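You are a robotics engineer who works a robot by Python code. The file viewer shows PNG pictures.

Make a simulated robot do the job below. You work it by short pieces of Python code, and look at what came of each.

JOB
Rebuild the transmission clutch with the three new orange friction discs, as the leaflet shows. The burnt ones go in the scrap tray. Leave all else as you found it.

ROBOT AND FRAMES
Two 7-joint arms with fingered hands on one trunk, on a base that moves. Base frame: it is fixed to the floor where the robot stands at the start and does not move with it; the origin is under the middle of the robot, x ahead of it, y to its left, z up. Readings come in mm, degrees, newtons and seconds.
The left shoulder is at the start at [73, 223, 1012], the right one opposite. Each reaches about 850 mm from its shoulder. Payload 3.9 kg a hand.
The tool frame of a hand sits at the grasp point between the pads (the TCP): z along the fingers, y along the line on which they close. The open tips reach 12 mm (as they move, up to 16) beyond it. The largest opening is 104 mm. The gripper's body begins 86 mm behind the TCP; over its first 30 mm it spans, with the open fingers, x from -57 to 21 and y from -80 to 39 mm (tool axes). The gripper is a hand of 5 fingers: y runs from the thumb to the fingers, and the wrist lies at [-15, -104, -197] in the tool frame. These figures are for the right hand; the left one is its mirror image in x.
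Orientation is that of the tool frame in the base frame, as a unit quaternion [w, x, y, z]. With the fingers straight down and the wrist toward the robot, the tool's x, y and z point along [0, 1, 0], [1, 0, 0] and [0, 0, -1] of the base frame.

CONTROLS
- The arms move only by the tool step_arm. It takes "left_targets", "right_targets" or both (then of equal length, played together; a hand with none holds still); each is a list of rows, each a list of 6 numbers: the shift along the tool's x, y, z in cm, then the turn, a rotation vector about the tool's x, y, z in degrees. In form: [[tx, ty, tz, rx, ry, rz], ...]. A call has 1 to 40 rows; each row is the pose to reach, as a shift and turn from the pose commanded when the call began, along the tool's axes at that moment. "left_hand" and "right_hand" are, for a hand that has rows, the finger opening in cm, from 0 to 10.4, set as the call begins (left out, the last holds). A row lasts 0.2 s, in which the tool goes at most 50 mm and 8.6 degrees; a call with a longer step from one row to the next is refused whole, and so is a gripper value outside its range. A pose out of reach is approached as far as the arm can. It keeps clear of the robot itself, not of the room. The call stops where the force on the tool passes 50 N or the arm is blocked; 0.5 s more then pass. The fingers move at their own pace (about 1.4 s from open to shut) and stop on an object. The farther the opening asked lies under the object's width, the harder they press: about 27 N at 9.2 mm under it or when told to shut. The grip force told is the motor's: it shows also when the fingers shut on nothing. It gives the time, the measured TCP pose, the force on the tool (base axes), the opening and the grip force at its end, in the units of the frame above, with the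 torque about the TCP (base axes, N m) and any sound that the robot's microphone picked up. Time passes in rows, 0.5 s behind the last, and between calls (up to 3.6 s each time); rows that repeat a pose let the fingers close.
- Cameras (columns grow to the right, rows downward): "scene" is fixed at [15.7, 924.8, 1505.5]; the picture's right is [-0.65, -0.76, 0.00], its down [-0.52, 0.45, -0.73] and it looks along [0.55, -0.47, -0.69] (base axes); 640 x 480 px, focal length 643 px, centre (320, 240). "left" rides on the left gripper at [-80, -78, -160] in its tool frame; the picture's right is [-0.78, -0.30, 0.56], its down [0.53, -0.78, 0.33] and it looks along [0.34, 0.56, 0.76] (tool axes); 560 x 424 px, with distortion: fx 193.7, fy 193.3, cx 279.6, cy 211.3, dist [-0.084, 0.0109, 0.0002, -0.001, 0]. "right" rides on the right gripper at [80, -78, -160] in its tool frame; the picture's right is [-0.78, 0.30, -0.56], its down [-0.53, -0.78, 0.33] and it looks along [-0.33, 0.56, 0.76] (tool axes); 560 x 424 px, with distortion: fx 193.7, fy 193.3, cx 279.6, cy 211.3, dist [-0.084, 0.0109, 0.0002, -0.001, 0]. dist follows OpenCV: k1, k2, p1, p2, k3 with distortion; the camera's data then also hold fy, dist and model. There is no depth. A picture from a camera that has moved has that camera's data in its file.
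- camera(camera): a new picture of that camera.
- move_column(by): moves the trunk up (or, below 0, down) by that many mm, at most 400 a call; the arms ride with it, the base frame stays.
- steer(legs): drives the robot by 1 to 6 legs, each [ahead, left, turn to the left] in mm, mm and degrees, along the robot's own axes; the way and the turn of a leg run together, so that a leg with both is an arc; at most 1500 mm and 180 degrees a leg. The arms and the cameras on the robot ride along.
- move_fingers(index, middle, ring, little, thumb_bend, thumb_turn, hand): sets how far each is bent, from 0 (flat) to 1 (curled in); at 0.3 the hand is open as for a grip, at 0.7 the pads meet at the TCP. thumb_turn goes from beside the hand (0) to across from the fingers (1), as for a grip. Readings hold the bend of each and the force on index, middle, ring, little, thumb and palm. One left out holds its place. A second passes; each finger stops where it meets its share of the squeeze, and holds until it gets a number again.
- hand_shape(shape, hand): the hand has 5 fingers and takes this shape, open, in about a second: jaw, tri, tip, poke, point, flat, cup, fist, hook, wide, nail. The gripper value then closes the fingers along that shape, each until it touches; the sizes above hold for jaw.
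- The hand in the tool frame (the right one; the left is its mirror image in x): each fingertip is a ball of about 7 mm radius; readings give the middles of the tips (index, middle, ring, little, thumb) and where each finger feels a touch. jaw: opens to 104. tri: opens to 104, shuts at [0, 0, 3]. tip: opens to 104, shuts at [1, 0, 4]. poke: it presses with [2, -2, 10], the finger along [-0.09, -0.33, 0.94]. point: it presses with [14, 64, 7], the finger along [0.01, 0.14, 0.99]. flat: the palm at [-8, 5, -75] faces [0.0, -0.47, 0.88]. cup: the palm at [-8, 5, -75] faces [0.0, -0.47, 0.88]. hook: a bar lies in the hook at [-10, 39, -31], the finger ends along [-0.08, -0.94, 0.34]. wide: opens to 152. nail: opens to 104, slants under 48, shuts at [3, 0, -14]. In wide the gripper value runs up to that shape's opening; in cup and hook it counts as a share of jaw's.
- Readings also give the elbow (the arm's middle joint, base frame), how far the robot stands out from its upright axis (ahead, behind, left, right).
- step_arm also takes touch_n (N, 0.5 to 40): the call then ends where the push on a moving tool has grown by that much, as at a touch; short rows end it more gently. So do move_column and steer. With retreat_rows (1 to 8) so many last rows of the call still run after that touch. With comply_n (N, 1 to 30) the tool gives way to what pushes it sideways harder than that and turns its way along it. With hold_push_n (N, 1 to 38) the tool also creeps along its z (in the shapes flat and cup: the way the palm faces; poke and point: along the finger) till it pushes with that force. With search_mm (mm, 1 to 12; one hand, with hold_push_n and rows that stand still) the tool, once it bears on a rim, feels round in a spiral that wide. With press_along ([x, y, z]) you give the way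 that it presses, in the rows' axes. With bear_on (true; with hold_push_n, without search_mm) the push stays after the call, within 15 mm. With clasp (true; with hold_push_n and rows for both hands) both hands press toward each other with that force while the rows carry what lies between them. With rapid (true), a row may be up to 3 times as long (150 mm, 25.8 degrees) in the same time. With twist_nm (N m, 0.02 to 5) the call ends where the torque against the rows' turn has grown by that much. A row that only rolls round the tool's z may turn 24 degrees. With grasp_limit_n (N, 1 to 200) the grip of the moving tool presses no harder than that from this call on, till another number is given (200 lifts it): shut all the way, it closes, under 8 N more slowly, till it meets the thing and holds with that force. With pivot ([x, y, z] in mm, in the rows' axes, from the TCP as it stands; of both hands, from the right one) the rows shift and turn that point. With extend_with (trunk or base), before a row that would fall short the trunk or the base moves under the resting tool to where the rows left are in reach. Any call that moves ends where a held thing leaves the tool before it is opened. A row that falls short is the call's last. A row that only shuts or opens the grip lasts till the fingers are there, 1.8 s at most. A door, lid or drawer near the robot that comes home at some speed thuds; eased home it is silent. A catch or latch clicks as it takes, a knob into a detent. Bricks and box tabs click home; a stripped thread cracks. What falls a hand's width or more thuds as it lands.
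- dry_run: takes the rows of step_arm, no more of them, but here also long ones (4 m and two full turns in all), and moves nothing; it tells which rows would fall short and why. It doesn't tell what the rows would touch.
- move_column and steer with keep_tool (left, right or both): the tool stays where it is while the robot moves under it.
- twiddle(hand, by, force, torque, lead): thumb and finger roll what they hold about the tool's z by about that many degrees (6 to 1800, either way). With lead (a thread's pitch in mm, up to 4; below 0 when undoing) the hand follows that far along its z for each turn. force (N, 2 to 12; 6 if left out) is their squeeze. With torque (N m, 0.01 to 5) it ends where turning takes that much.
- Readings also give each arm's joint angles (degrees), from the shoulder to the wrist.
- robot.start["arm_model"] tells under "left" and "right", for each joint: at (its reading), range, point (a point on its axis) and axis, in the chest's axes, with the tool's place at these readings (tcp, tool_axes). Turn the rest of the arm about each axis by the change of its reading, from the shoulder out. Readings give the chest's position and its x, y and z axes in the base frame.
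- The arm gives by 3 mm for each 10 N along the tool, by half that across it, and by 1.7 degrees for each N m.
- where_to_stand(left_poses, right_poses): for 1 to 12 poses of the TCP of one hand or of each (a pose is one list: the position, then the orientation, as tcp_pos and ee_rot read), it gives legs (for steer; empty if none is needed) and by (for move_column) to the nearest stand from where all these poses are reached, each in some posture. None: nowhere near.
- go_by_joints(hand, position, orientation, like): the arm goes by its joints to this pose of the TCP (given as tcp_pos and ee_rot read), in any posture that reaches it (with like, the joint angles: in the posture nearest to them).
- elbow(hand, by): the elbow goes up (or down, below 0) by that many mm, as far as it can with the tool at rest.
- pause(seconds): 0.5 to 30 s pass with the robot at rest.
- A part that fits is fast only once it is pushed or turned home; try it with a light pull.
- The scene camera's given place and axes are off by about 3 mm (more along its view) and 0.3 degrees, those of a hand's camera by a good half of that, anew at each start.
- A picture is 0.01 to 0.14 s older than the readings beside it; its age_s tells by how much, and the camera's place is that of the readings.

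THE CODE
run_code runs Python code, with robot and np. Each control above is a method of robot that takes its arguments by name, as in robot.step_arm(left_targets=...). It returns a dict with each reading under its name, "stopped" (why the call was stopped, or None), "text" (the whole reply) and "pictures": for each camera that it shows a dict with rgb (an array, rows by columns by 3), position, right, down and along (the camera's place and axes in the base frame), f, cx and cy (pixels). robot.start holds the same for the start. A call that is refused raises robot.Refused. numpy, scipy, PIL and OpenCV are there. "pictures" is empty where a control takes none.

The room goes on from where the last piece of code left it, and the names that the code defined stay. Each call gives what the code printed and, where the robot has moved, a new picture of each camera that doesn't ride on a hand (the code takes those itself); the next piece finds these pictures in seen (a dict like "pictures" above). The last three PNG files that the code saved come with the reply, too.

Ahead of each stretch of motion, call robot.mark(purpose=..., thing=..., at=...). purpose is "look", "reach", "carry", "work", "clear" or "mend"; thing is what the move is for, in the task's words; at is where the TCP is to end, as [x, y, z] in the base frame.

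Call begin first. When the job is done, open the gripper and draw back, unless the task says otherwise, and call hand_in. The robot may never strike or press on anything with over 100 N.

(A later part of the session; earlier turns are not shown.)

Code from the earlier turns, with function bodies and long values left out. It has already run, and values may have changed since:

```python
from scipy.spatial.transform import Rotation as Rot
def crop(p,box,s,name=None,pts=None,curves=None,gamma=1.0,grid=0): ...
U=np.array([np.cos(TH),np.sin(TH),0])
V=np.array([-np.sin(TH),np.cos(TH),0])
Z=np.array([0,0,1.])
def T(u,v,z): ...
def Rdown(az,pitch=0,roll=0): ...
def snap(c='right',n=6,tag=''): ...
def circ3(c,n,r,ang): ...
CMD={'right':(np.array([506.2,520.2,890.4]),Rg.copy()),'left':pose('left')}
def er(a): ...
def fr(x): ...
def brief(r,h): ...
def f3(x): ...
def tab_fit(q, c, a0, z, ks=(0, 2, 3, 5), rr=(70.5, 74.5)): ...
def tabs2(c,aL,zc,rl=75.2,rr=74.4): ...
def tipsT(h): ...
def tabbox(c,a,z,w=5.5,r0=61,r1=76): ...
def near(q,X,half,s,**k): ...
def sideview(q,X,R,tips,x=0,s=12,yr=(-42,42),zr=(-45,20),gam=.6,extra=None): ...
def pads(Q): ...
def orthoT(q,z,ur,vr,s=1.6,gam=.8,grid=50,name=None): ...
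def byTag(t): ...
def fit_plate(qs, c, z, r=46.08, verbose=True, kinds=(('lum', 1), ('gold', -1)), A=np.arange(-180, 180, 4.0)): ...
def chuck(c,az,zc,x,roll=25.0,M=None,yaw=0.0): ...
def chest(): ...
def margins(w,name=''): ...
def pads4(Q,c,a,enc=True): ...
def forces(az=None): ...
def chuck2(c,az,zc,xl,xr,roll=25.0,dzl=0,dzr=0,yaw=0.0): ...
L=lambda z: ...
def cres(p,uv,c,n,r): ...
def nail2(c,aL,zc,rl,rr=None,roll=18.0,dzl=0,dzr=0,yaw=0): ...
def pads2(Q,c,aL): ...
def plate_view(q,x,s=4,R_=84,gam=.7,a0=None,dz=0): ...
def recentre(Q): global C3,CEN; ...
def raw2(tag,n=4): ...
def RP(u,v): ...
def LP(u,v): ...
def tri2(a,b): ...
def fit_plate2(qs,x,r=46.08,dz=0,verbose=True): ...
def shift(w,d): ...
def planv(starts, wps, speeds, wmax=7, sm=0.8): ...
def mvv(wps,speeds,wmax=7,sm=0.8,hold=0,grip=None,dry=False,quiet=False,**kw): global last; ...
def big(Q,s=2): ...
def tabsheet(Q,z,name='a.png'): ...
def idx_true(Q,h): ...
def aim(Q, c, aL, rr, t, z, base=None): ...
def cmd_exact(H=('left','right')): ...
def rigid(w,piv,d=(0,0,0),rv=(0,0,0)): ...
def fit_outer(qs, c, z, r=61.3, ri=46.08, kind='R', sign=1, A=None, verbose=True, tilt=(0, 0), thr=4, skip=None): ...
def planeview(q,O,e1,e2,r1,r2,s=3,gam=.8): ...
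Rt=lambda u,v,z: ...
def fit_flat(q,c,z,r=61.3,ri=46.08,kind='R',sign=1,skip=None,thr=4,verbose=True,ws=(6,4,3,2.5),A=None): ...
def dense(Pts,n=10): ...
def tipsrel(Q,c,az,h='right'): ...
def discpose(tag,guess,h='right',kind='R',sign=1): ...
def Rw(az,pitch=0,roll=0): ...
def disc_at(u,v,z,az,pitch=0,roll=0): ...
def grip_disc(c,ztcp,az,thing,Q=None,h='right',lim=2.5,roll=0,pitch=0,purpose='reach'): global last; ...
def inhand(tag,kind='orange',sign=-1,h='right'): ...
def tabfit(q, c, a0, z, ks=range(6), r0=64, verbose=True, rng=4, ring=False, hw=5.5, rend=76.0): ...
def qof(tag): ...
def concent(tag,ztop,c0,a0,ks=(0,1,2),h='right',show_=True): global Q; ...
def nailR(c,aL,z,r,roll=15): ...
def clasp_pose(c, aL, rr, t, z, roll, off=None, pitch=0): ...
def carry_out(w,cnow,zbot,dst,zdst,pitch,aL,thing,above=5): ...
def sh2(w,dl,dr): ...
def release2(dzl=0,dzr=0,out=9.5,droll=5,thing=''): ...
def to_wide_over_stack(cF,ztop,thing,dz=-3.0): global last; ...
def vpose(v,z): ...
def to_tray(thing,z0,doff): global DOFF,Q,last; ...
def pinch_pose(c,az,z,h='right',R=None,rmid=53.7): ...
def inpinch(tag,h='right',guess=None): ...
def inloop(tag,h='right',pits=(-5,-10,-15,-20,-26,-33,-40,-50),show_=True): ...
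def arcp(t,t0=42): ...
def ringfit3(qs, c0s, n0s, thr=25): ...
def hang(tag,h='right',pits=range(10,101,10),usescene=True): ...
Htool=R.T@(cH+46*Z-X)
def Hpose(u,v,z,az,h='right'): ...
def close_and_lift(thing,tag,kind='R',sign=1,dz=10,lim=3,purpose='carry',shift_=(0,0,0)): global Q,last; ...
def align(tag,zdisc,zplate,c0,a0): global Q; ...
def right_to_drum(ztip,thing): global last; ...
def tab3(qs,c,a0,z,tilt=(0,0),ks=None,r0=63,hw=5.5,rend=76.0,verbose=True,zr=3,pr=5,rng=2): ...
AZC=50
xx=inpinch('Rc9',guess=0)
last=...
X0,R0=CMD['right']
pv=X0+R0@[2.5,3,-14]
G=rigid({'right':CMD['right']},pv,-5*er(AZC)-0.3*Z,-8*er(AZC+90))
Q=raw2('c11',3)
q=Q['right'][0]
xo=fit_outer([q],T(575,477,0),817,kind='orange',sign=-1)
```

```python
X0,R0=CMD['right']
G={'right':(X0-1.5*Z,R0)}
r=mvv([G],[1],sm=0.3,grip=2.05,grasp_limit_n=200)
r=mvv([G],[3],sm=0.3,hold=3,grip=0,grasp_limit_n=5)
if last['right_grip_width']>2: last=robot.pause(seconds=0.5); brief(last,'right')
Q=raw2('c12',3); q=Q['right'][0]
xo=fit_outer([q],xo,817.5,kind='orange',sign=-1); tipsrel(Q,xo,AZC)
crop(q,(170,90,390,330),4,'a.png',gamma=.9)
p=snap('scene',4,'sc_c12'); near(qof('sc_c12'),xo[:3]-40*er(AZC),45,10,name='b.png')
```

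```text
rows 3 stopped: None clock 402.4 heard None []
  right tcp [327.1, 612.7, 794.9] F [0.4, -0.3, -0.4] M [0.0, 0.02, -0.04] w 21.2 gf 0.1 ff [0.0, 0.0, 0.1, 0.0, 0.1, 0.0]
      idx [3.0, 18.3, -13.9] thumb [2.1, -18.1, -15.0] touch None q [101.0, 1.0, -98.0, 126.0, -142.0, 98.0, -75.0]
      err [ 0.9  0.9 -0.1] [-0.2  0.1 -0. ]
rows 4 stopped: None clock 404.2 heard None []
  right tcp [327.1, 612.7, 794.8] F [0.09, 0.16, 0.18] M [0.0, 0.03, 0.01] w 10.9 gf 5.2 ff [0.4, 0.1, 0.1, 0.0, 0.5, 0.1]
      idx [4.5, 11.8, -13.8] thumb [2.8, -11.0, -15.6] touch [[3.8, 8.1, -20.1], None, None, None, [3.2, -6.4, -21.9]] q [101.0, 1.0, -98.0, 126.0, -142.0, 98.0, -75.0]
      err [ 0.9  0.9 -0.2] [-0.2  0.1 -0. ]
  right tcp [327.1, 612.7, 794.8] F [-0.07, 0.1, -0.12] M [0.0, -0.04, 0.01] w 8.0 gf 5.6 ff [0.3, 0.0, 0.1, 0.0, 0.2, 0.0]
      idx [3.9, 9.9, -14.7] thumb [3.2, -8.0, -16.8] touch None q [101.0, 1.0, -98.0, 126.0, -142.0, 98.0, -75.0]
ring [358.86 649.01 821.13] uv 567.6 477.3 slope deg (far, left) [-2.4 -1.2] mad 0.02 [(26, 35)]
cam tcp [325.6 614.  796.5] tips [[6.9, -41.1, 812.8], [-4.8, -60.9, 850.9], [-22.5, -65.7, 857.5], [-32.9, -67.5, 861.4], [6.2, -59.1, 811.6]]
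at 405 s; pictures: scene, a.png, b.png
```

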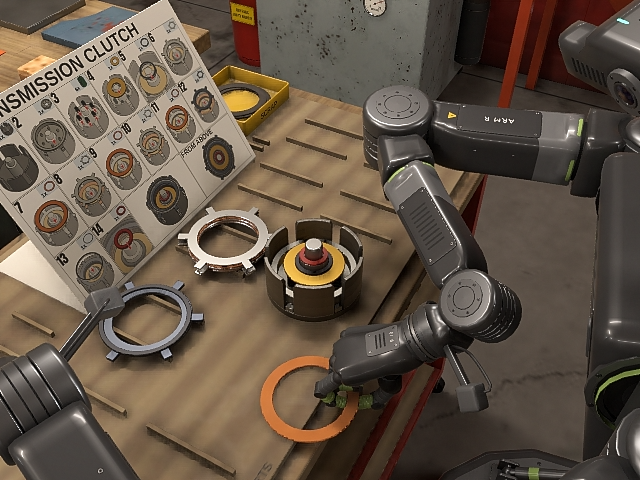

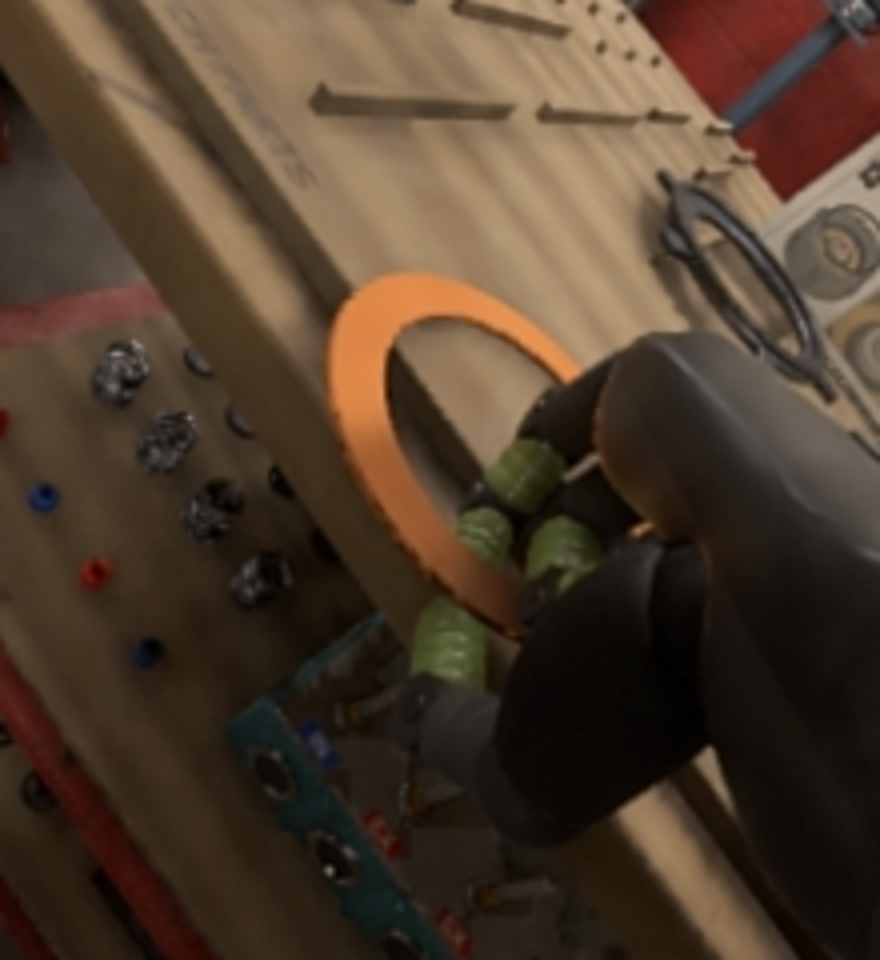

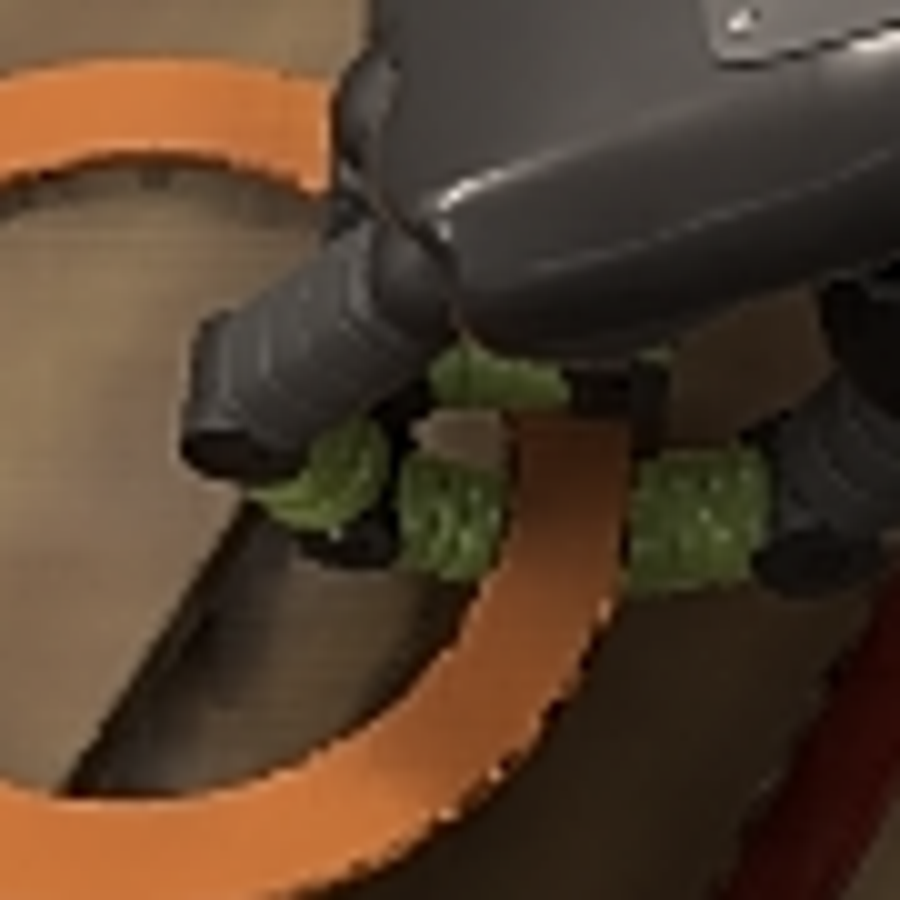

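```python
far=np.r_[xo[:2],813.6]+61.3*er(AZC)
X0,R0=CMD['right']; H0=X0+R0@Htool; print('H0',H0.round(1),'radius',np.linalg.norm(H0-far).round(1),'lat',((H0-far)@er(AZC+90)).round(1))
def Harc(th,pitch,rad=106.5,lat=0):
    R=Rot.from_rotvec(-pitch*er(AZC+90),degrees=True).as_matrix()@Rdown(AZC)
    H=far+rad*(-np.cos(np.radians(th))*er(AZC)+np.sin(np.radians(th))*Z)+lat*er(AZC+90)
    return {'right':(H-R@Htool,R)}
wps=[Harc(8,8,107,5.5),Harc(22,3,106.5,3)]
robot.mark(purpose='carry',thing='third new friction disc',at=wps[-1]['right'][0].round(0).tolist())
r=mvv(wps,[4,9],sm=0.6,grip=0,grasp_limit_n=10)
Q=raw2('c13',3); q=Q['right'][0]
crop(q,(170,90,390,330),4,'a.png',gamma=.9)
```

```text
H0 [324.3 614.8 818.3] radius 109.9 lat 4.5
rows 7 stopped: None clock 406.6 heard None []
  right tcp [332.2, 616.9, 829.9] F [0.4, 0.4, -0.3] M [0.0, 0.03, 0.0] w 0.0 gf 9.8 ff [0.1, 0.0, 0.0, 0.0, 0.0, 0.0]
      idx [4.1, 5.2, -13.7] thumb [1.4, -4.7, -15.3] touch None q [104.0, 2.0, -89.0, 122.0, -128.0, 96.0, -83.0]
      err [-0.2 -0.1 -0.6] [-0.1 -0.1  0.1]
at 407 s; pictures: scene, a.png
```

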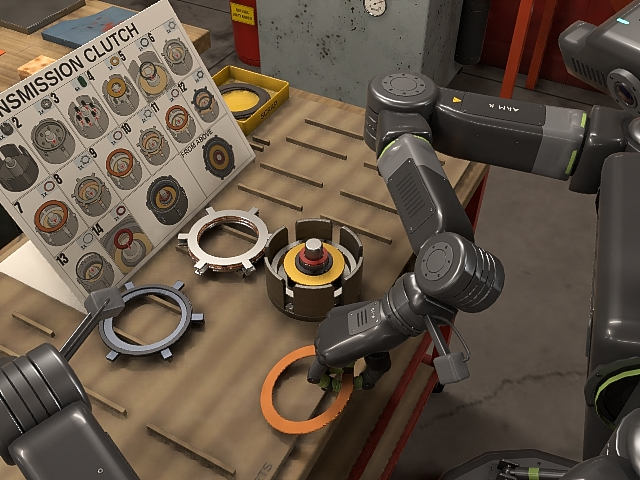

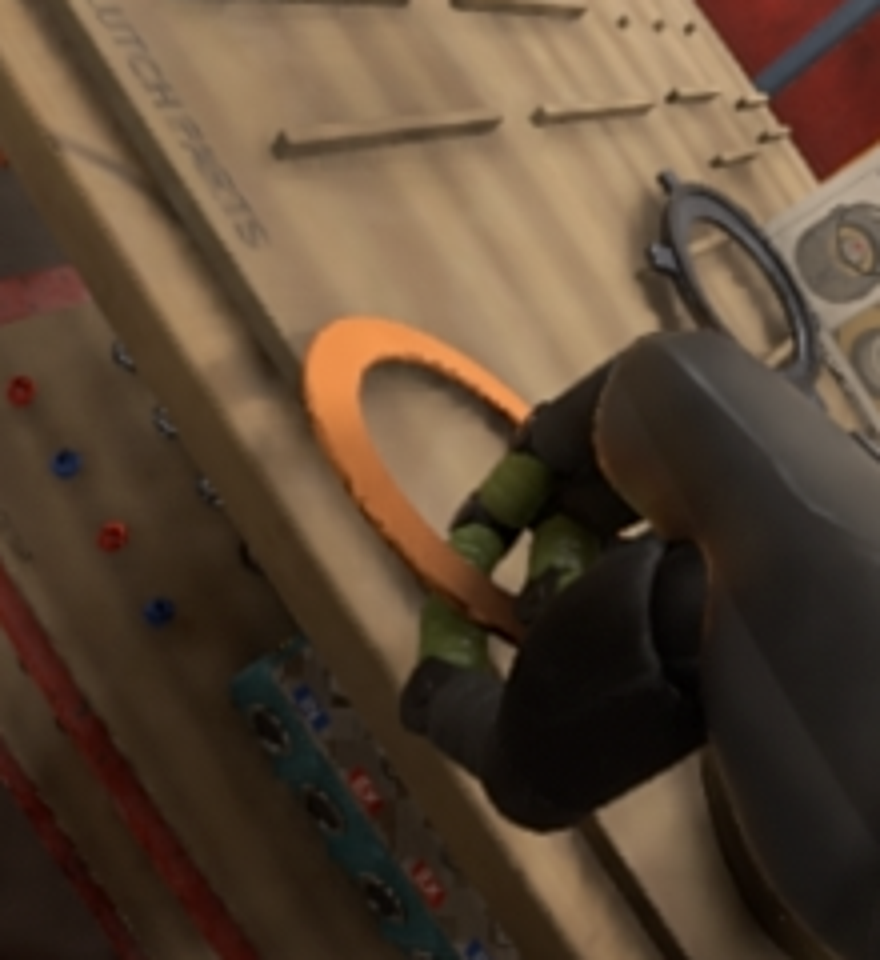

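```python
wps=[Harc(40,0,106.5,1),Harc(58,0,107),Harc(74,0,108),Harc(86,0,120),Hpose(650,490,968,48),Hpose(745,405,972,40),Hpose(815,280,972,30),Hpose(850,150,962,21),Hpose(853,137.5,936,21)]
for w in wps: margins(w)
robot.mark(purpose='carry',thing='third new friction disc',at=wps[-1]['right'][0].round(0).tolist())
r=mvv(wps,[16,20,20,18,20,30,30,28,14],sm=1.4)
Q=raw2('c14',3); p=snap('scene',4,'c14')
hang('c14',pits=range(50,111,10))
```

```text
r q[106, 2, -85, 116, -121, 95, -89] err 0.0 margin 20(j6)
 r q[108, 2, -82, 110, -119, 94, -94] err 0.0 margin 21(j6)
 r q[109, 1, -81, 104, -119, 92, -99] err 0.0 margin 23(j6)
 r q[110, 0, -80, 99, -118, 91, -103] err 0.0 margin 23(j2)
 r q[112, 2, -77, 94, -115, 92, -109] err 0.0 margin 23(j6)
 r q[112, 15, -78, 91, -115, 89, -116] err 0.0 margin 26(j6)
 r q[111, 30, -78, 90, -115, 87, -122] err 0.0 margin 28(j6)
 r q[110, 45, -79, 91, -115, 85, -126] err 0.0 margin 30(j6)
 r q[108, 47, -81, 92, -116, 81, -126] err 0.0 margin 34(j6)
rows 28 stopped: None clock 413.3 heard None []
  right tcp [742.3, 428.4, 913.9] F [-0.1, -0.3, -1.0] M [-0.02, 0.03, 0.02] w 0.0 gf 10.0 ff [0.0, 0.4, 0.0, 0.0, 0.1, 0.0]
      idx [4.1, 5.2, -13.7] thumb [1.4, -4.7, -15.3] touch [None, [-6.9, -0.6, -33.2], None, None, None] q [106.0, 47.0, -78.0, 92.0, -117.0, 82.0, -127.0]
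      err [-1.  -0.7  0.7] [-0.1 -0.2  0. ]
mid-plane centre [749.4 435.4 891.5] uv [855.6 138. ] in tool [ 3.6  7.6 23.2] incline 84.3 facing az -6.5 low edge uvz [859.2 136.1 830.3] cost 1.31
at 413 s; pictures: scene, a.png
```

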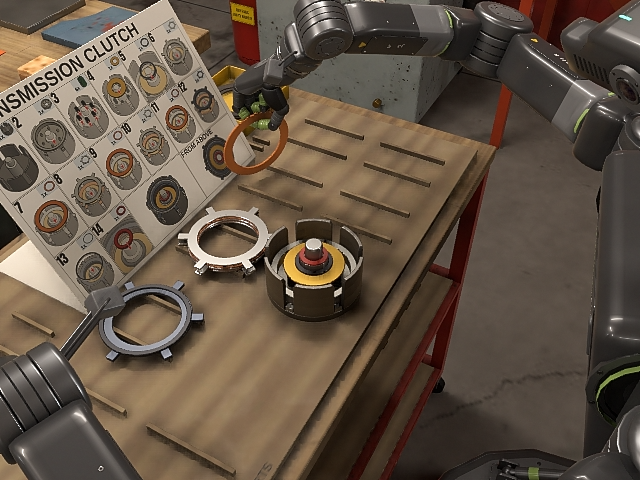

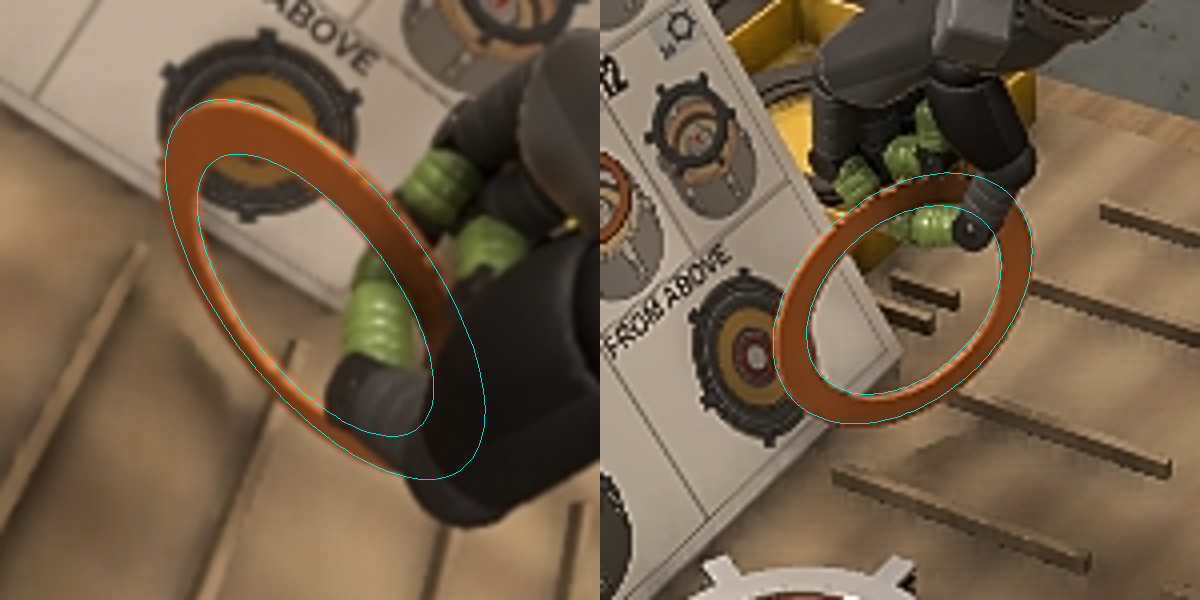

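```python
def Hlay(th,az,rad=96.0,u0=857.0,v0=137.5): return Hpose(u0-rad*np.cos(np.radians(th)),v0,821.6+rad*np.sin(np.radians(th)),az)
wps=[Hlay(86,38,97.5),Hlay(74,35,95.5),Hlay(58,30,95.5),Hlay(42,26),Hlay(26,23),Hlay(12,22,96.5),Hlay(4.6,22,96.8)]
robot.mark(purpose='carry',thing='third new friction disc',at=wps[-1]['right'][0].round(0).tolist())
r=mvv(wps,[6,11,14,14,14,12,6],sm=0.8)
Q=raw2('c15',3); q=Q['right'][0]
xo=fit_outer([q],T(806,137.5,0),829,kind='orange',sign=-1,tilt=tuple(0.07*U[:2])); tipsrel(Q,xo,22)
crop(q,(170,90,390,330),4,'a.png',gamma=.9)
```

```text
rows 17 stopped: stopped in row 7 (right hand): the held thing left the tool; the commanded pose is now the measured one clock 415.0 heard None []
  right tcp [730.7, 424.9, 894.0] F [0.2, -0.7, -1.0] M [0.04, 0.01, -0.01] w 0.0 gf 9.6 ff [0.0, 0.1, 0.0, 0.0, 0.1, 0.1]
      idx [4.1, 5.2, -13.7] thumb [1.4, -4.7, -15.3] touch None q [103.0, 52.0, -76.0, 95.0, -111.0, 74.0, -142.0]
      err [-0.5  0.5 -1. ] [0.1 0.1 0.1]
numpy/_core/fromnumeric.py:3860: RuntimeWarning: Mean of empty slice.
  return _methods._mean(a, axis=axis, dtype=dtype,
numpy/_core/_methods.py:144: RuntimeWarning: invalid value encountered in scalar divide
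  ret = ret.dtype.type(ret / rcount)
ring [ 584.71  438.32 1006.49] uv 703.0 199.7 slope deg (far, left) [ 86. -12.] mad nan [(0, 0)]
cam tcp [731.1 424.9 896.7] tips [[-62.1, 134.7, 910.4], [-76.5, 130.8, 956.2], [-94.2, 131.7, 960.8], [-105.1, 134.1, 967.9], [-67.1, 125.8, 912.0]]
at 415 s; pictures: scene, a.png
```

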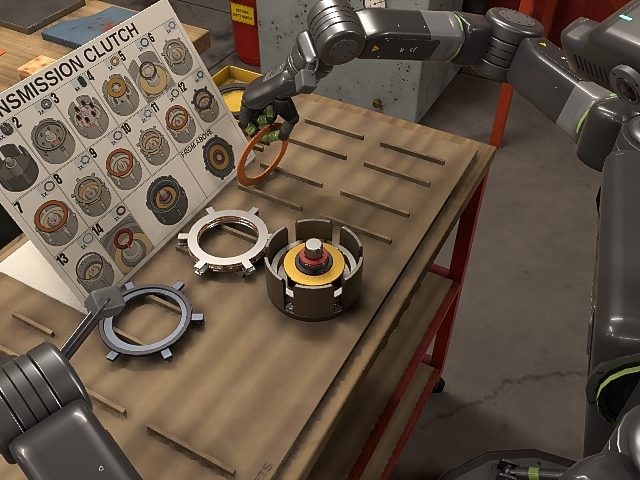

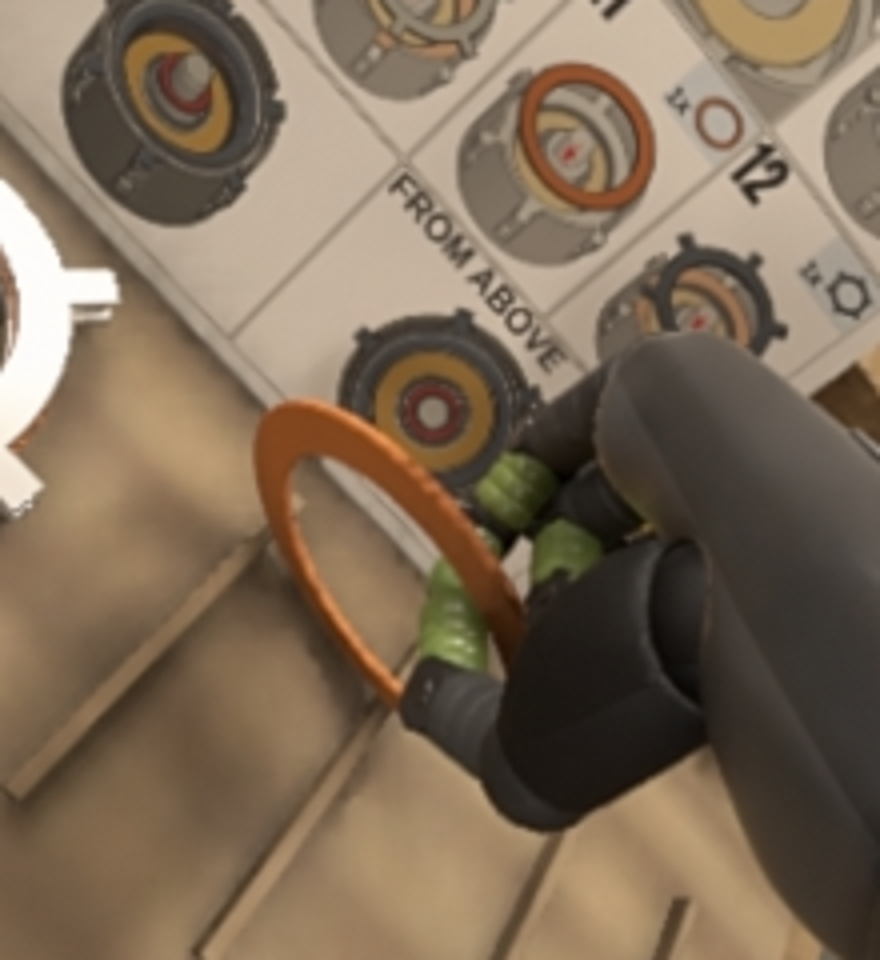

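```python
CMD.update(cmd_exact(('right',)))
p=snap('scene',4,'c15'); c_,n_,low_=hang('c15',pits=range(50,111,10))
X0,R0=CMD['right']; H0=X0+R0@Htool; print('H',H0@U,H0@V,H0[2],np.degrees(np.arctan2(R0[1,1],R0[0,1])))
```

```text
mid-plane centre [737.5 433.4 875.7] uv [843.8 140.3] in tool [ 3.1 10.1 20.9] incline 78.1 facing az 7.5 low edge uvz [854.2 137.8 815.4] cost 1.56
H 838.88972744556 138.25878248416845 917.8042319429745 36.49908000453648
at 415 s; pictures: scene, a.png
```

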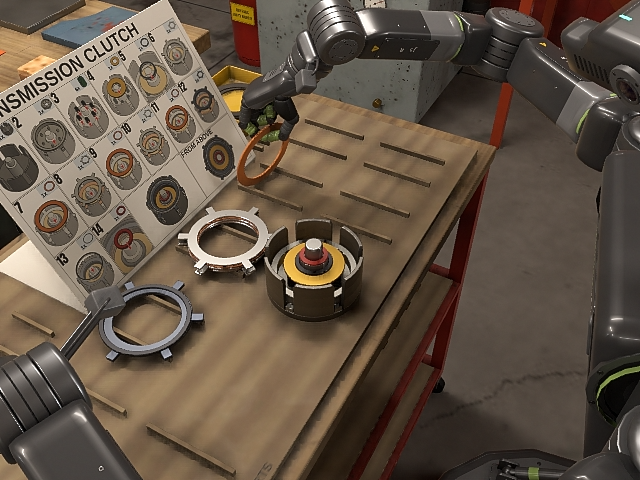

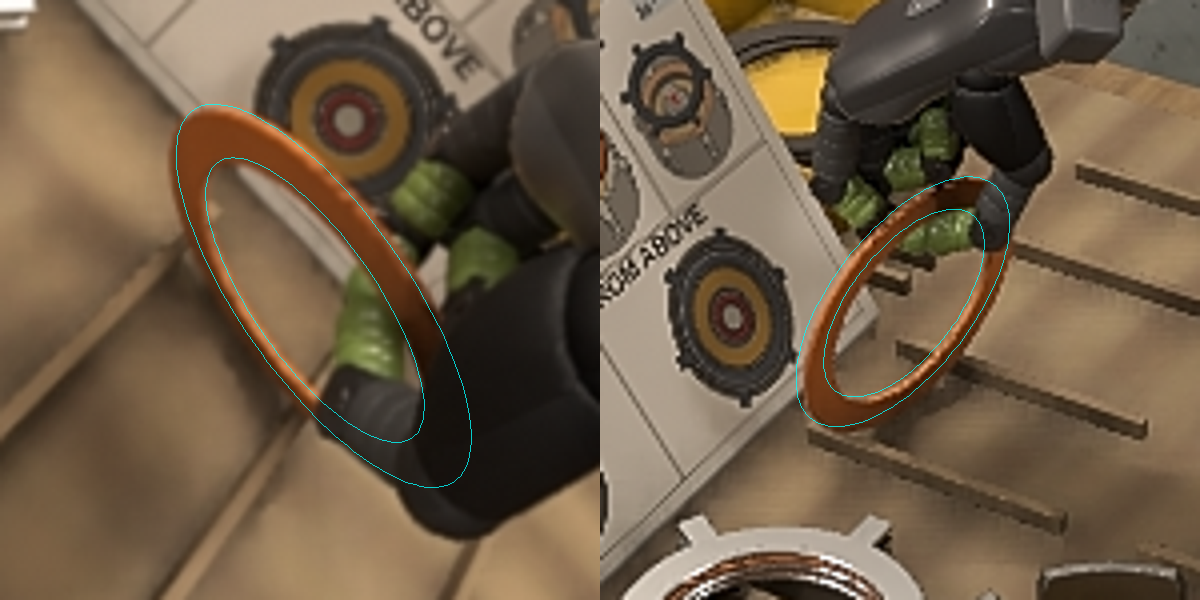

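```python
def Hl(th,az,rad=96.0): return Hlay(th,az,rad,854.0,138+13*np.cos(np.radians(th)))
wps=[Hl(68,33,96.5),Hl(55,29,96),Hl(42,25),Hl(26,22),Hl(12,21,96),Hl(4.6,21,96)]
robot.mark(purpose='carry',thing='third new friction disc',at=wps[-1]['right'][0].round(0).tolist())
r=mvv(wps,[11,14,14,14,12,6],sm=0.8)
Q=raw2('c16',3); q=Q['right'][0]
crop(q,(170,90,390,330),4,'a.png',gamma=.9)
if not r['stopped']:
    xx=inpinch('Rc16'); tipsrel(Q,xx[0],21)
```

```text
rows 13 stopped: None clock 418.3 heard None []
  right tcp [650.4, 407.4, 806.6] F [0.2, -0.5, -1.5] M [0.02, -0.02, -0.03] w 0.0 gf 10.2 ff [0.2, 0.0, 0.1, 0.0, 0.0, 0.0]
      idx [4.1, 5.2, -13.7] thumb [1.4, -4.7, -15.3] touch None q [94.0, 56.0, -82.0, 117.0, -129.0, 81.0, -108.0]
      err [ 0.3 -0.3  0.1] [-0.2 -0.   0.1]
Rc16 centre in tool [ -0.9  44.4 -23.8] pitch(far up) -5.3 roll(+x up) 1.3 world [691.7 421.3 830.4] uv [796.7 145.4] score 20.5
cam tcp [649.9 406.2 806.5] tips [[4.9, -39.2, 820.2], [-8.0, -46.7, 866.0], [-25.4, -50.2, 870.7], [-36.5, -50.7, 877.9], [2.2, -49.1, 821.8]]
at 418 s; pictures: scene, a.png
```

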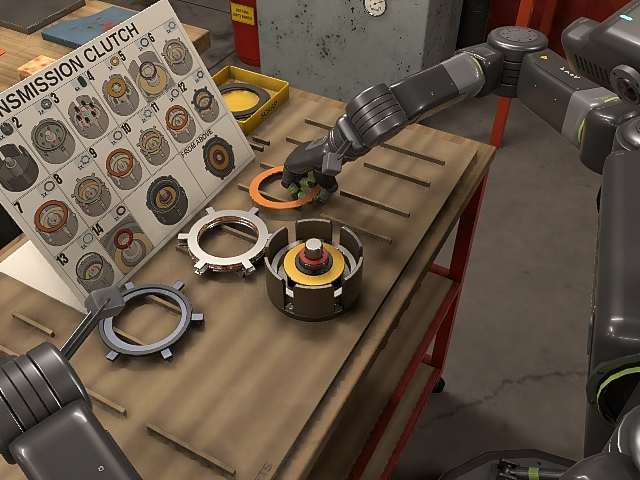

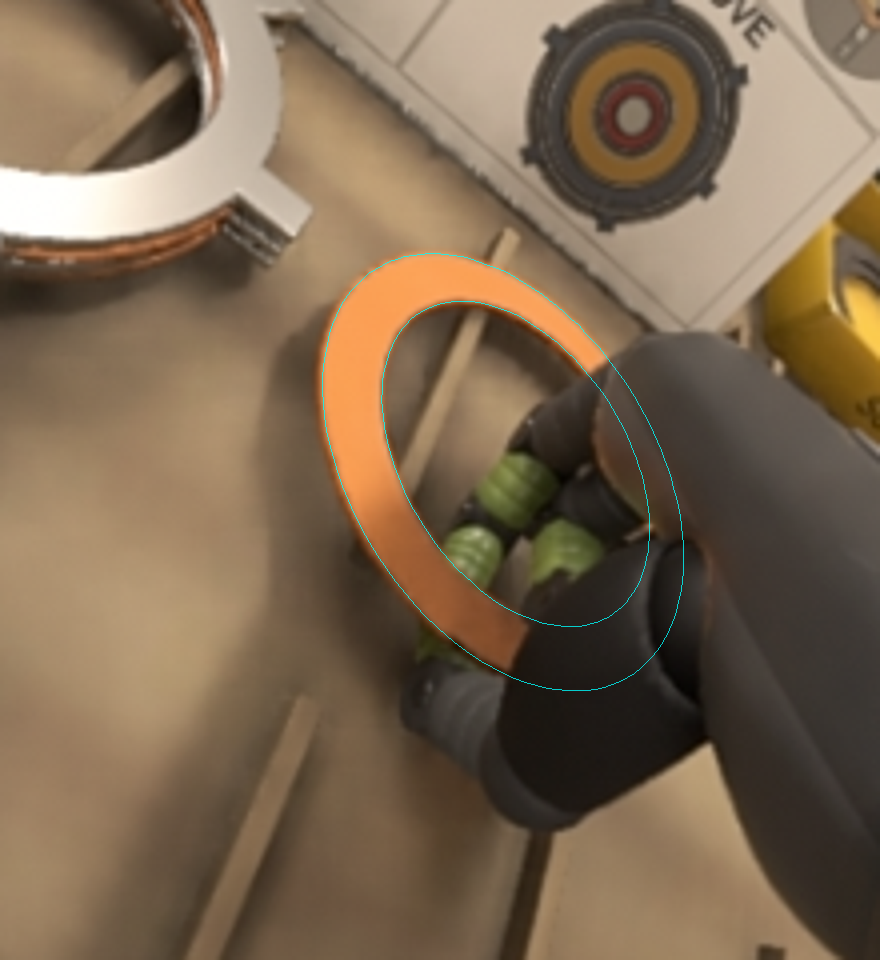

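```python
X0,R0=CMD['right']
G={'right':(X0+7*U+0.3*Z,R0)}
robot.mark(purpose='clear',thing='third new friction disc',at=G['right'][0].round(0).tolist())
r=mvv([G],[3],sm=0.4,grip=4.6,grasp_limit_n=200)
if r['stopped']: CMD.update(cmd_exact(('right',)))
Q=raw2('c17',3); q=Q['right'][0]
xo=fit_outer([q],T(797,145,0),828,kind='orange',sign=-1,tilt=tuple(0.04*U[:2])); tipsrel(Q,xo,21)
crop(q,(170,90,390,330),4,'a.png',gamma=.9,curves=[(circ3(xo[:3],np.r_[xo[3:5],1]/np.linalg.norm(np.r_[xo[3:5],1]),r_,np.arange(0,361,3.)),(0,255,255,200)) for r_ in (46.08,61.3)])
```

```text
rows 4 stopped: None clock 419.5 heard None []
  right tcp [655.9, 410.5, 807.4] F [-0.2, 0.0, 0.3] M [-0.01, -0.07, 0.0] w 45.4 gf 0.1 ff [0.0, 0.0, 0.0, 0.1, 0.2, 0.0]
      idx [0.4, 28.6, -14.0] thumb [1.1, -30.4, -15.3] touch None q [94.0, 55.0, -81.0, 116.0, -129.0, 81.0, -109.0]
      err [-0.7  0.3  0.6] [-0.2 -0.   0.2]
ring [692.5  423.24 825.59] uv 798.2 147.0 slope deg (far, left) [0.3 0.3] mad 0.1 [(19, 44)]
cam tcp [656.2 411.1 807.2] tips [[2.2, -9.6, 821.3], [-7.7, -42.6, 853.6], [-22.7, -45.8, 863.8], [-34.1, -46.1, 869.2], [2.8, -68.6, 822.5]]
at 420 s; pictures: scene, a.png
```

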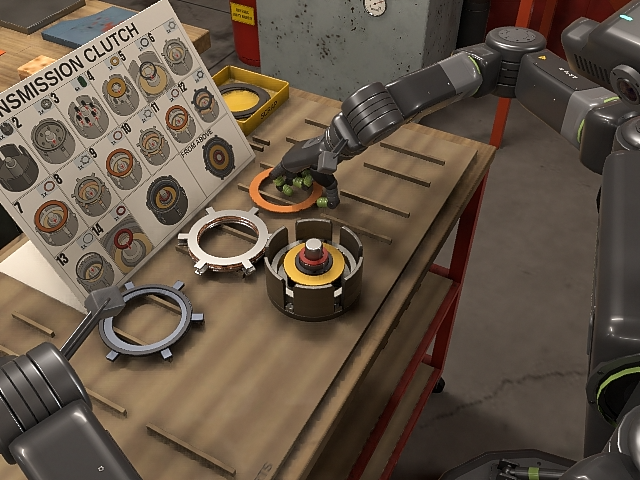

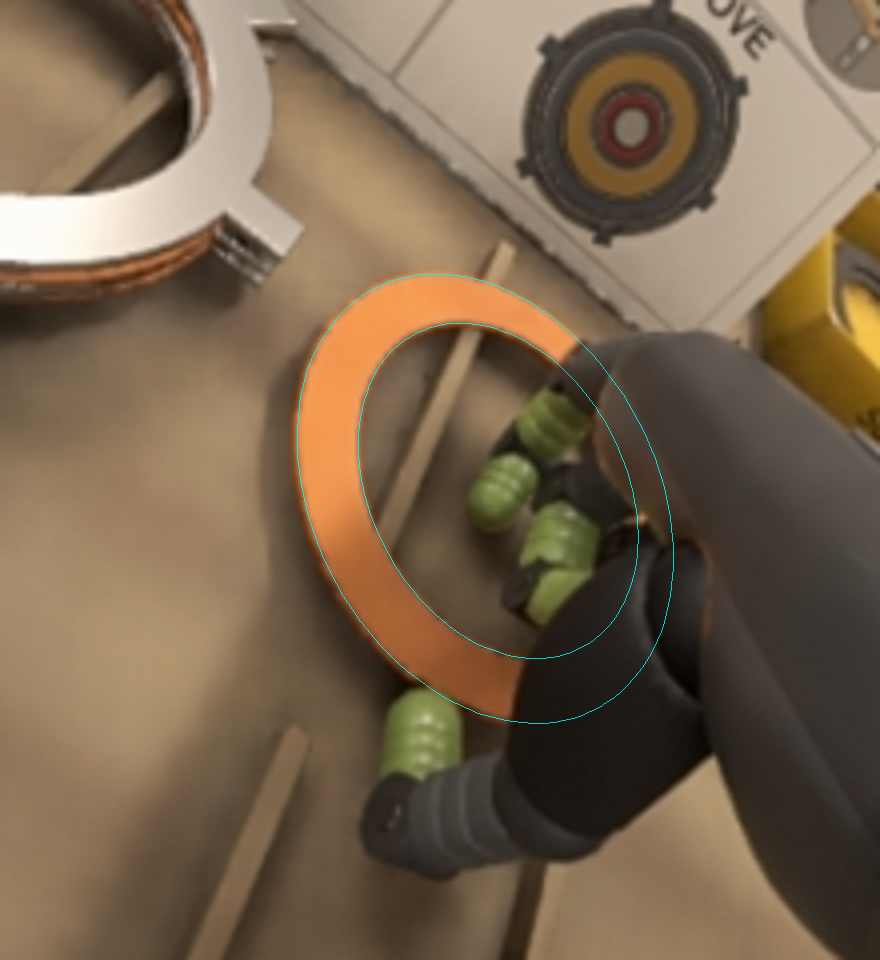

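```python
DOFF=np.array([-2.2,0.3,0.])
X0,R0=CMD['right']; cC2=np.r_[xo[:2],0]
R=Rw(21,0,-1); Xg=np.r_[cC2[:2],825.6-4.4]-R@DOFF
robot.mark(purpose='reach',thing='third new friction disc',at=Xg.round(0).tolist())
r=mvv([{'right':(X0-5*U+2*Z,R0)},{'right':(X0-6*U+18*Z,R0)},{'right':(Xg+28*Z,R)}],[4,10,16],sm=0.6,quiet=True)
last=robot.hand_shape(shape='wide',hand='right')
r=mvv([{'right':(Xg+14*Z,R)},{'right':(Xg,R)}],[6,6],sm=0.6,grip=13.0,grasp_limit_n=2.5)
Q=raw2('c18',3); q=Q['right'][0]
xf=fit_flat(q,cC2,825.6,kind='orange',sign=-1); tipsrel(Q,xf,21); x=inhand('Rc18')
crop(q,(180,130,380,380),4,'a.png',gamma=.8)
```

```text
rows 8 stopped: None clock 421.5 heard None []
      err [0.7 0.2 0.2] [ 0.1 -0.   0.3]
rows 6 stopped: None clock 424.1 heard None []
  right tcp [690.8, 425.5, 820.7] F [0.5, -0.4, 0.1] M [-0.01, -0.02, 0.01] w 129.3 gf 0.0 ff [0.0, 0.0, 0.0, 0.0, 0.1, 0.0]
      idx [6.5, 70.4, -5.2] thumb [0.1, -72.8, -6.5] touch None q [96.0, 51.0, -80.0, 107.0, -127.0, 80.0, -114.0]
      err [-0.6  0.3 -0.5] [ 0.2 -0.1  0.3]
Rc18 flat ring [691.38 421.5 ] uv 796.5 145.7 mad 0.16 29 45
cam tcp [689.9 424.2 822.6] tips [[9.7, 69.9, 828.6], [-7.8, 72.4, 827.4], [-24.2, 72.5, 831.6], [-39.5, 67.5, 851.5], [3.1, -73.3, 828.2]]
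Rc18 centre [-3.11  0.54 -2.65] top z at thumb -3.3 index -2.3 ring -1.6, left edge -4.1
at 424 s; pictures: scene, a.png
```

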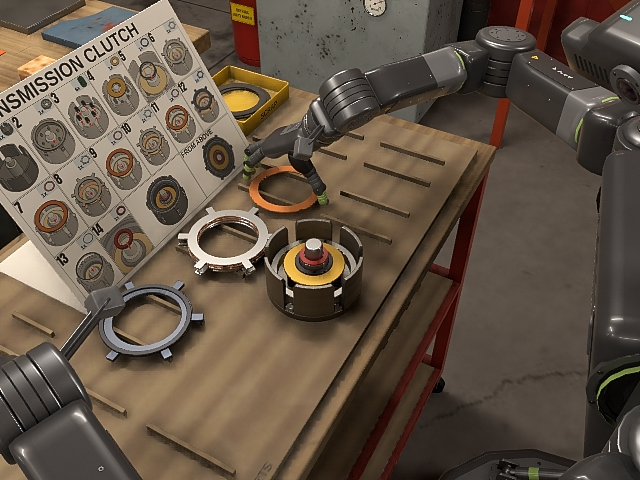

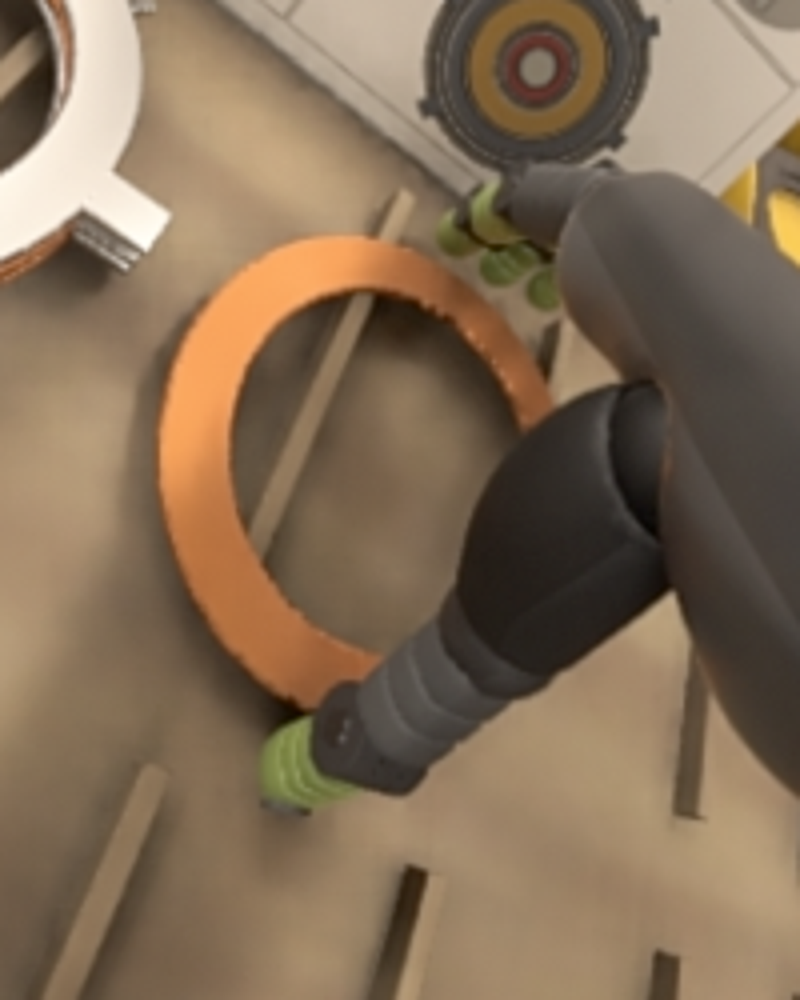

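```python
R=CMD['right'][1]
doff=close_and_lift('third new friction disc','c19',kind='orange',sign=-1,dz=10,lim=3,shift_=-1.2*Z-0.8*R[:,0]); print(doff)
```

```text
rows 6 stopped: None clock 426.1 heard None []
  right tcp [691.1, 425.3, 821.0] F [-1.2, -0.11, 3.79] M [0.04, -0.05, 0.02] w 110.6 gf 2.9 ff [4.6, 2.9, 1.0, 0.0, 9.9, 0.0]
      idx [6.0, 64.7, 0.1] thumb [1.0, -67.4, -2.7] touch [[7.5, 59.6, -1.5], [-10.8, 57.8, -0.1], [-23.7, 54.2, -1.0], None, [0.3, -62.2, -3.1]] q [96.0, 52.0, -80.0, 107.0, -127.0, 79.0, -114.0]
      err [-0.6  0.9  1. ] [ 0.2 -0.1  0.2]
rows 4 stopped: None clock 427.3 heard None []
  right tcp [692.3, 424.0, 830.0] F [0.2, -0.9, -1.1] M [-0.03, 0.0, 0.0] w 110.7 gf 3.2 ff [4.2, 3.6, 1.5, 0.1, 9.3, 0.1]
      idx [6.0, 64.7, 0.1] thumb [0.2, -67.2, -2.1] touch [[7.2, 60.1, 0.1], [-11.2, 59.0, 1.3], [-25.1, 54.6, -0.6], None, [0.0, -61.1, -2.0]] q [96.0, 52.0, -80.0, 107.0, -126.0, 80.0, -115.0]
      err [ 0.6 -0.4  0. ] [0.1 0.1 0.2]
[[6.0, 64.7, 0.1], [-10.4, 64.0, 3.6], [-27.4, 59.2, 0.2], [-42.3, 53.9, -16.4], [0.2, -67.2, -2.1]]
Rc19 centre [-2.37 -0.92 -3.31] top z at thumb -5.1 index -1.2 ring -2.4, left edge -1.3
[-2.37 -0.92 -3.31]
at 427 s; pictures: scene, a.png
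```

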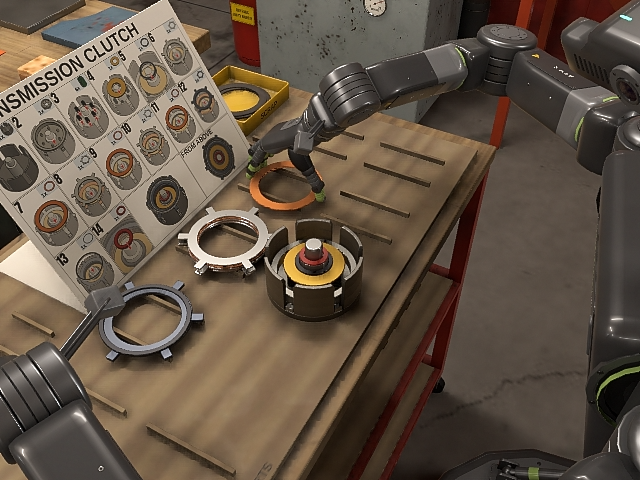

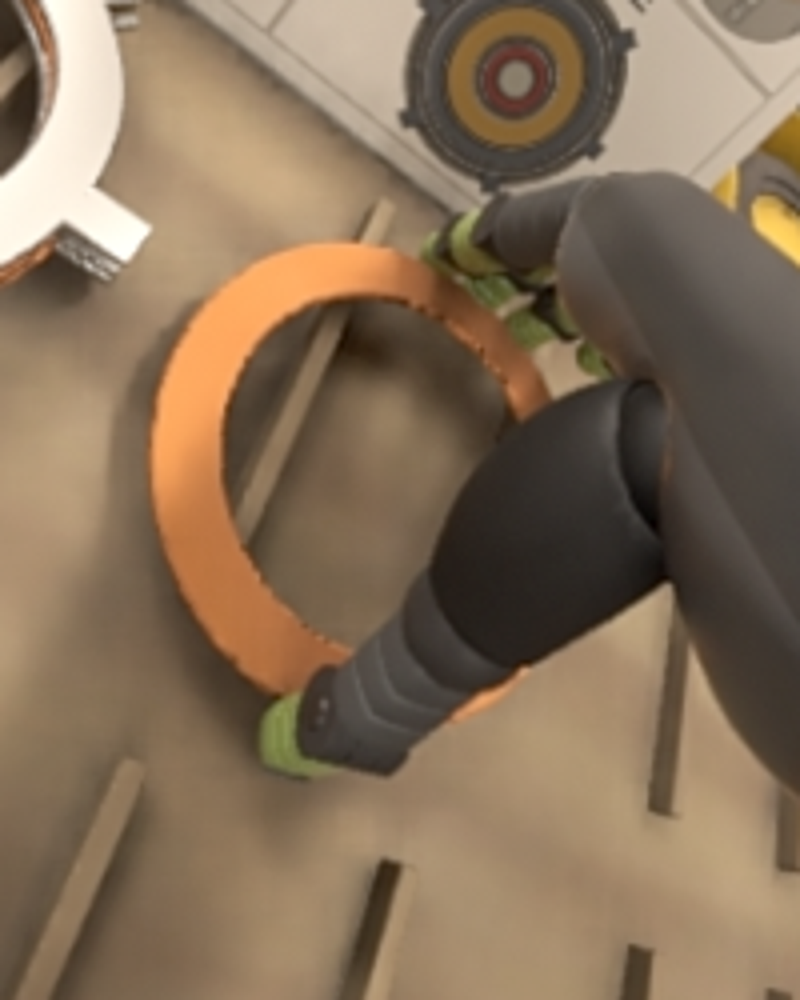

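```python
DOFF=np.array([-2.37,-0.92,-3.3])
wps=[disc_at(799,150,850,21,1,-1),disc_at(805,190,858,24,1,-1),disc_at(809,255,858,27,1,-1),disc_at(807,300.5,856,27,1,-1),disc_at(806.8,300.5,848.5,27,1,-1)]
robot.mark(purpose='carry',thing='third new friction disc',at=wps[-1]['right'][0].round(0).tolist())
r=mvv(wps,[7,14,18,15,4],sm=0.9)
if r['stopped']: CMD.update(cmd_exact(('right',)))
xd,xo,xt=align('c20',848.5,837.1,T(806.8,300.5,0),49.2); x=inhand('Rc20')
```

```text
rows 16 stopped: None clock 430.7 heard None []
  right tcp [645.3, 572.5, 844.7] F [0.3, -0.5, -0.7] M [-0.02, -0.01, 0.01] w 110.7 gf 3.1 ff [4.2, 3.5, 1.6, 0.0, 9.2, 0.0]
      idx [6.0, 64.7, 0.1] thumb [0.2, -67.2, -2.1] touch [[7.4, 59.8, 0.3], [-11.5, 59.5, 0.8], [-24.1, 54.5, -0.7], None, [0.7, -61.4, -2.2]] q [100.0, 28.0, -82.0, 94.0, -128.0, 84.0, -111.0]
      err [-0.1  0.3 -0.5] [-0.1  0.1 -0.3]
ring [645.24 570.26 848.44] uv 806.7 301.1 slope deg (far, left) [-0.1 -3.6] mad 0.11 [(30, 42)]
Rc20 tabs centre [645.91 570.68] uv 807.5 301.3 angle 48.3 score 2.97
disc-plate flat [-1.5  0.2] free [-0.8 -0.2] cam tcp [645.  572.6 845.1]
Rc20 centre [-2.25 -0.73 -3.31] top z at thumb -5.4 index -0.8 ring -2.3, left edge -0.6
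at 431 s; pictures: scene, a.png
```

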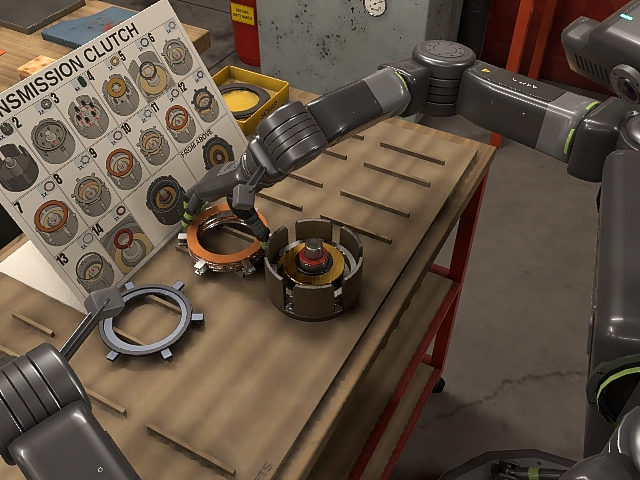

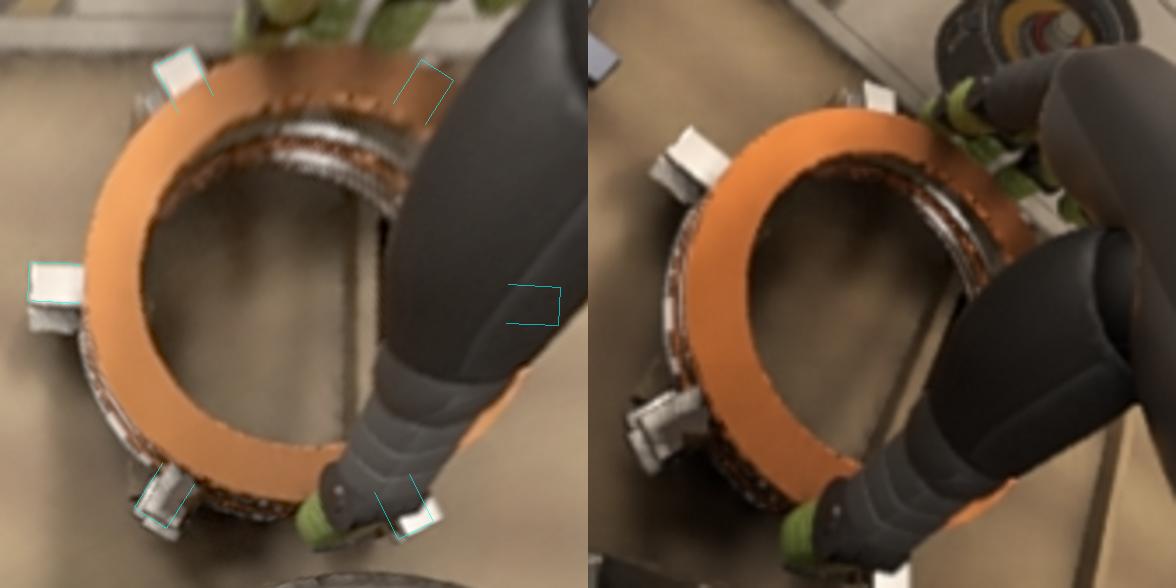

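```python
G=disc_at(807.5,300.7,842.8,27,1,1.3)
robot.mark(purpose='carry',thing='third new friction disc',at=G['right'][0].round(0).tolist())
r=mvv([G],[2],wmax=1,sm=0.4)
if r['stopped']: CMD.update(cmd_exact(('right',)))
robot.mark(purpose='clear',thing='third new friction disc',at=G['right'][0].round(0).tolist())
last=robot.step_arm(right_targets=[[0,0,0,0,0,0]],right_hand=12.9,grasp_limit_n=200); brief(last,'right'); print(last['stopped'],last.get('heard'),last['clock'])
xd,xt=concent('c21',841.1,T(807,300.5,0),48.8)
```

```text
rows 4 stopped: None clock 431.8 heard None []
  right tcp [645.6, 573.2, 839.5] F [-0.6, -1.1, 2.1] M [-0.03, 0.02, 0.01] w 110.7 gf 3.1 ff [4.4, 3.2, 1.5, 0.0, 8.5, 0.1]
      idx [6.0, 64.7, 0.1] thumb [-0.8, -66.1, -1.7] touch [[6.6, 59.0, -0.1], [-10.8, 58.8, 3.1], [-25.7, 55.0, -0.7], None, [0.2, -61.0, -2.3]] q [99.0, 29.0, -82.0, 95.0, -128.0, 82.0, -110.0]
      err [-0.3  0.5 -0.1] [-0.3 -0.   0.1]
  right tcp [645.7, 573.0, 839.7] F [0.34, -0.26, 0.57] M [0.0, -0.01, 0.0] w 129.1 gf 0.1 ff [0.0, 0.1, 0.0, 0.0, 0.0, 0.0]
      idx [6.2, 72.5, -5.2] thumb [0.1, -72.3, -5.5] touch None q [99.0, 29.0, -82.0, 95.0, -128.0, 82.0, -110.0]
None None 433.2
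disc-plate (u,v): flat [-0.3 -0.8] free [-0.8 -0.9] z 841.4 plate uv [810.8 302.3] angle 49.3
at 433 s; pictures: scene, a.png
```

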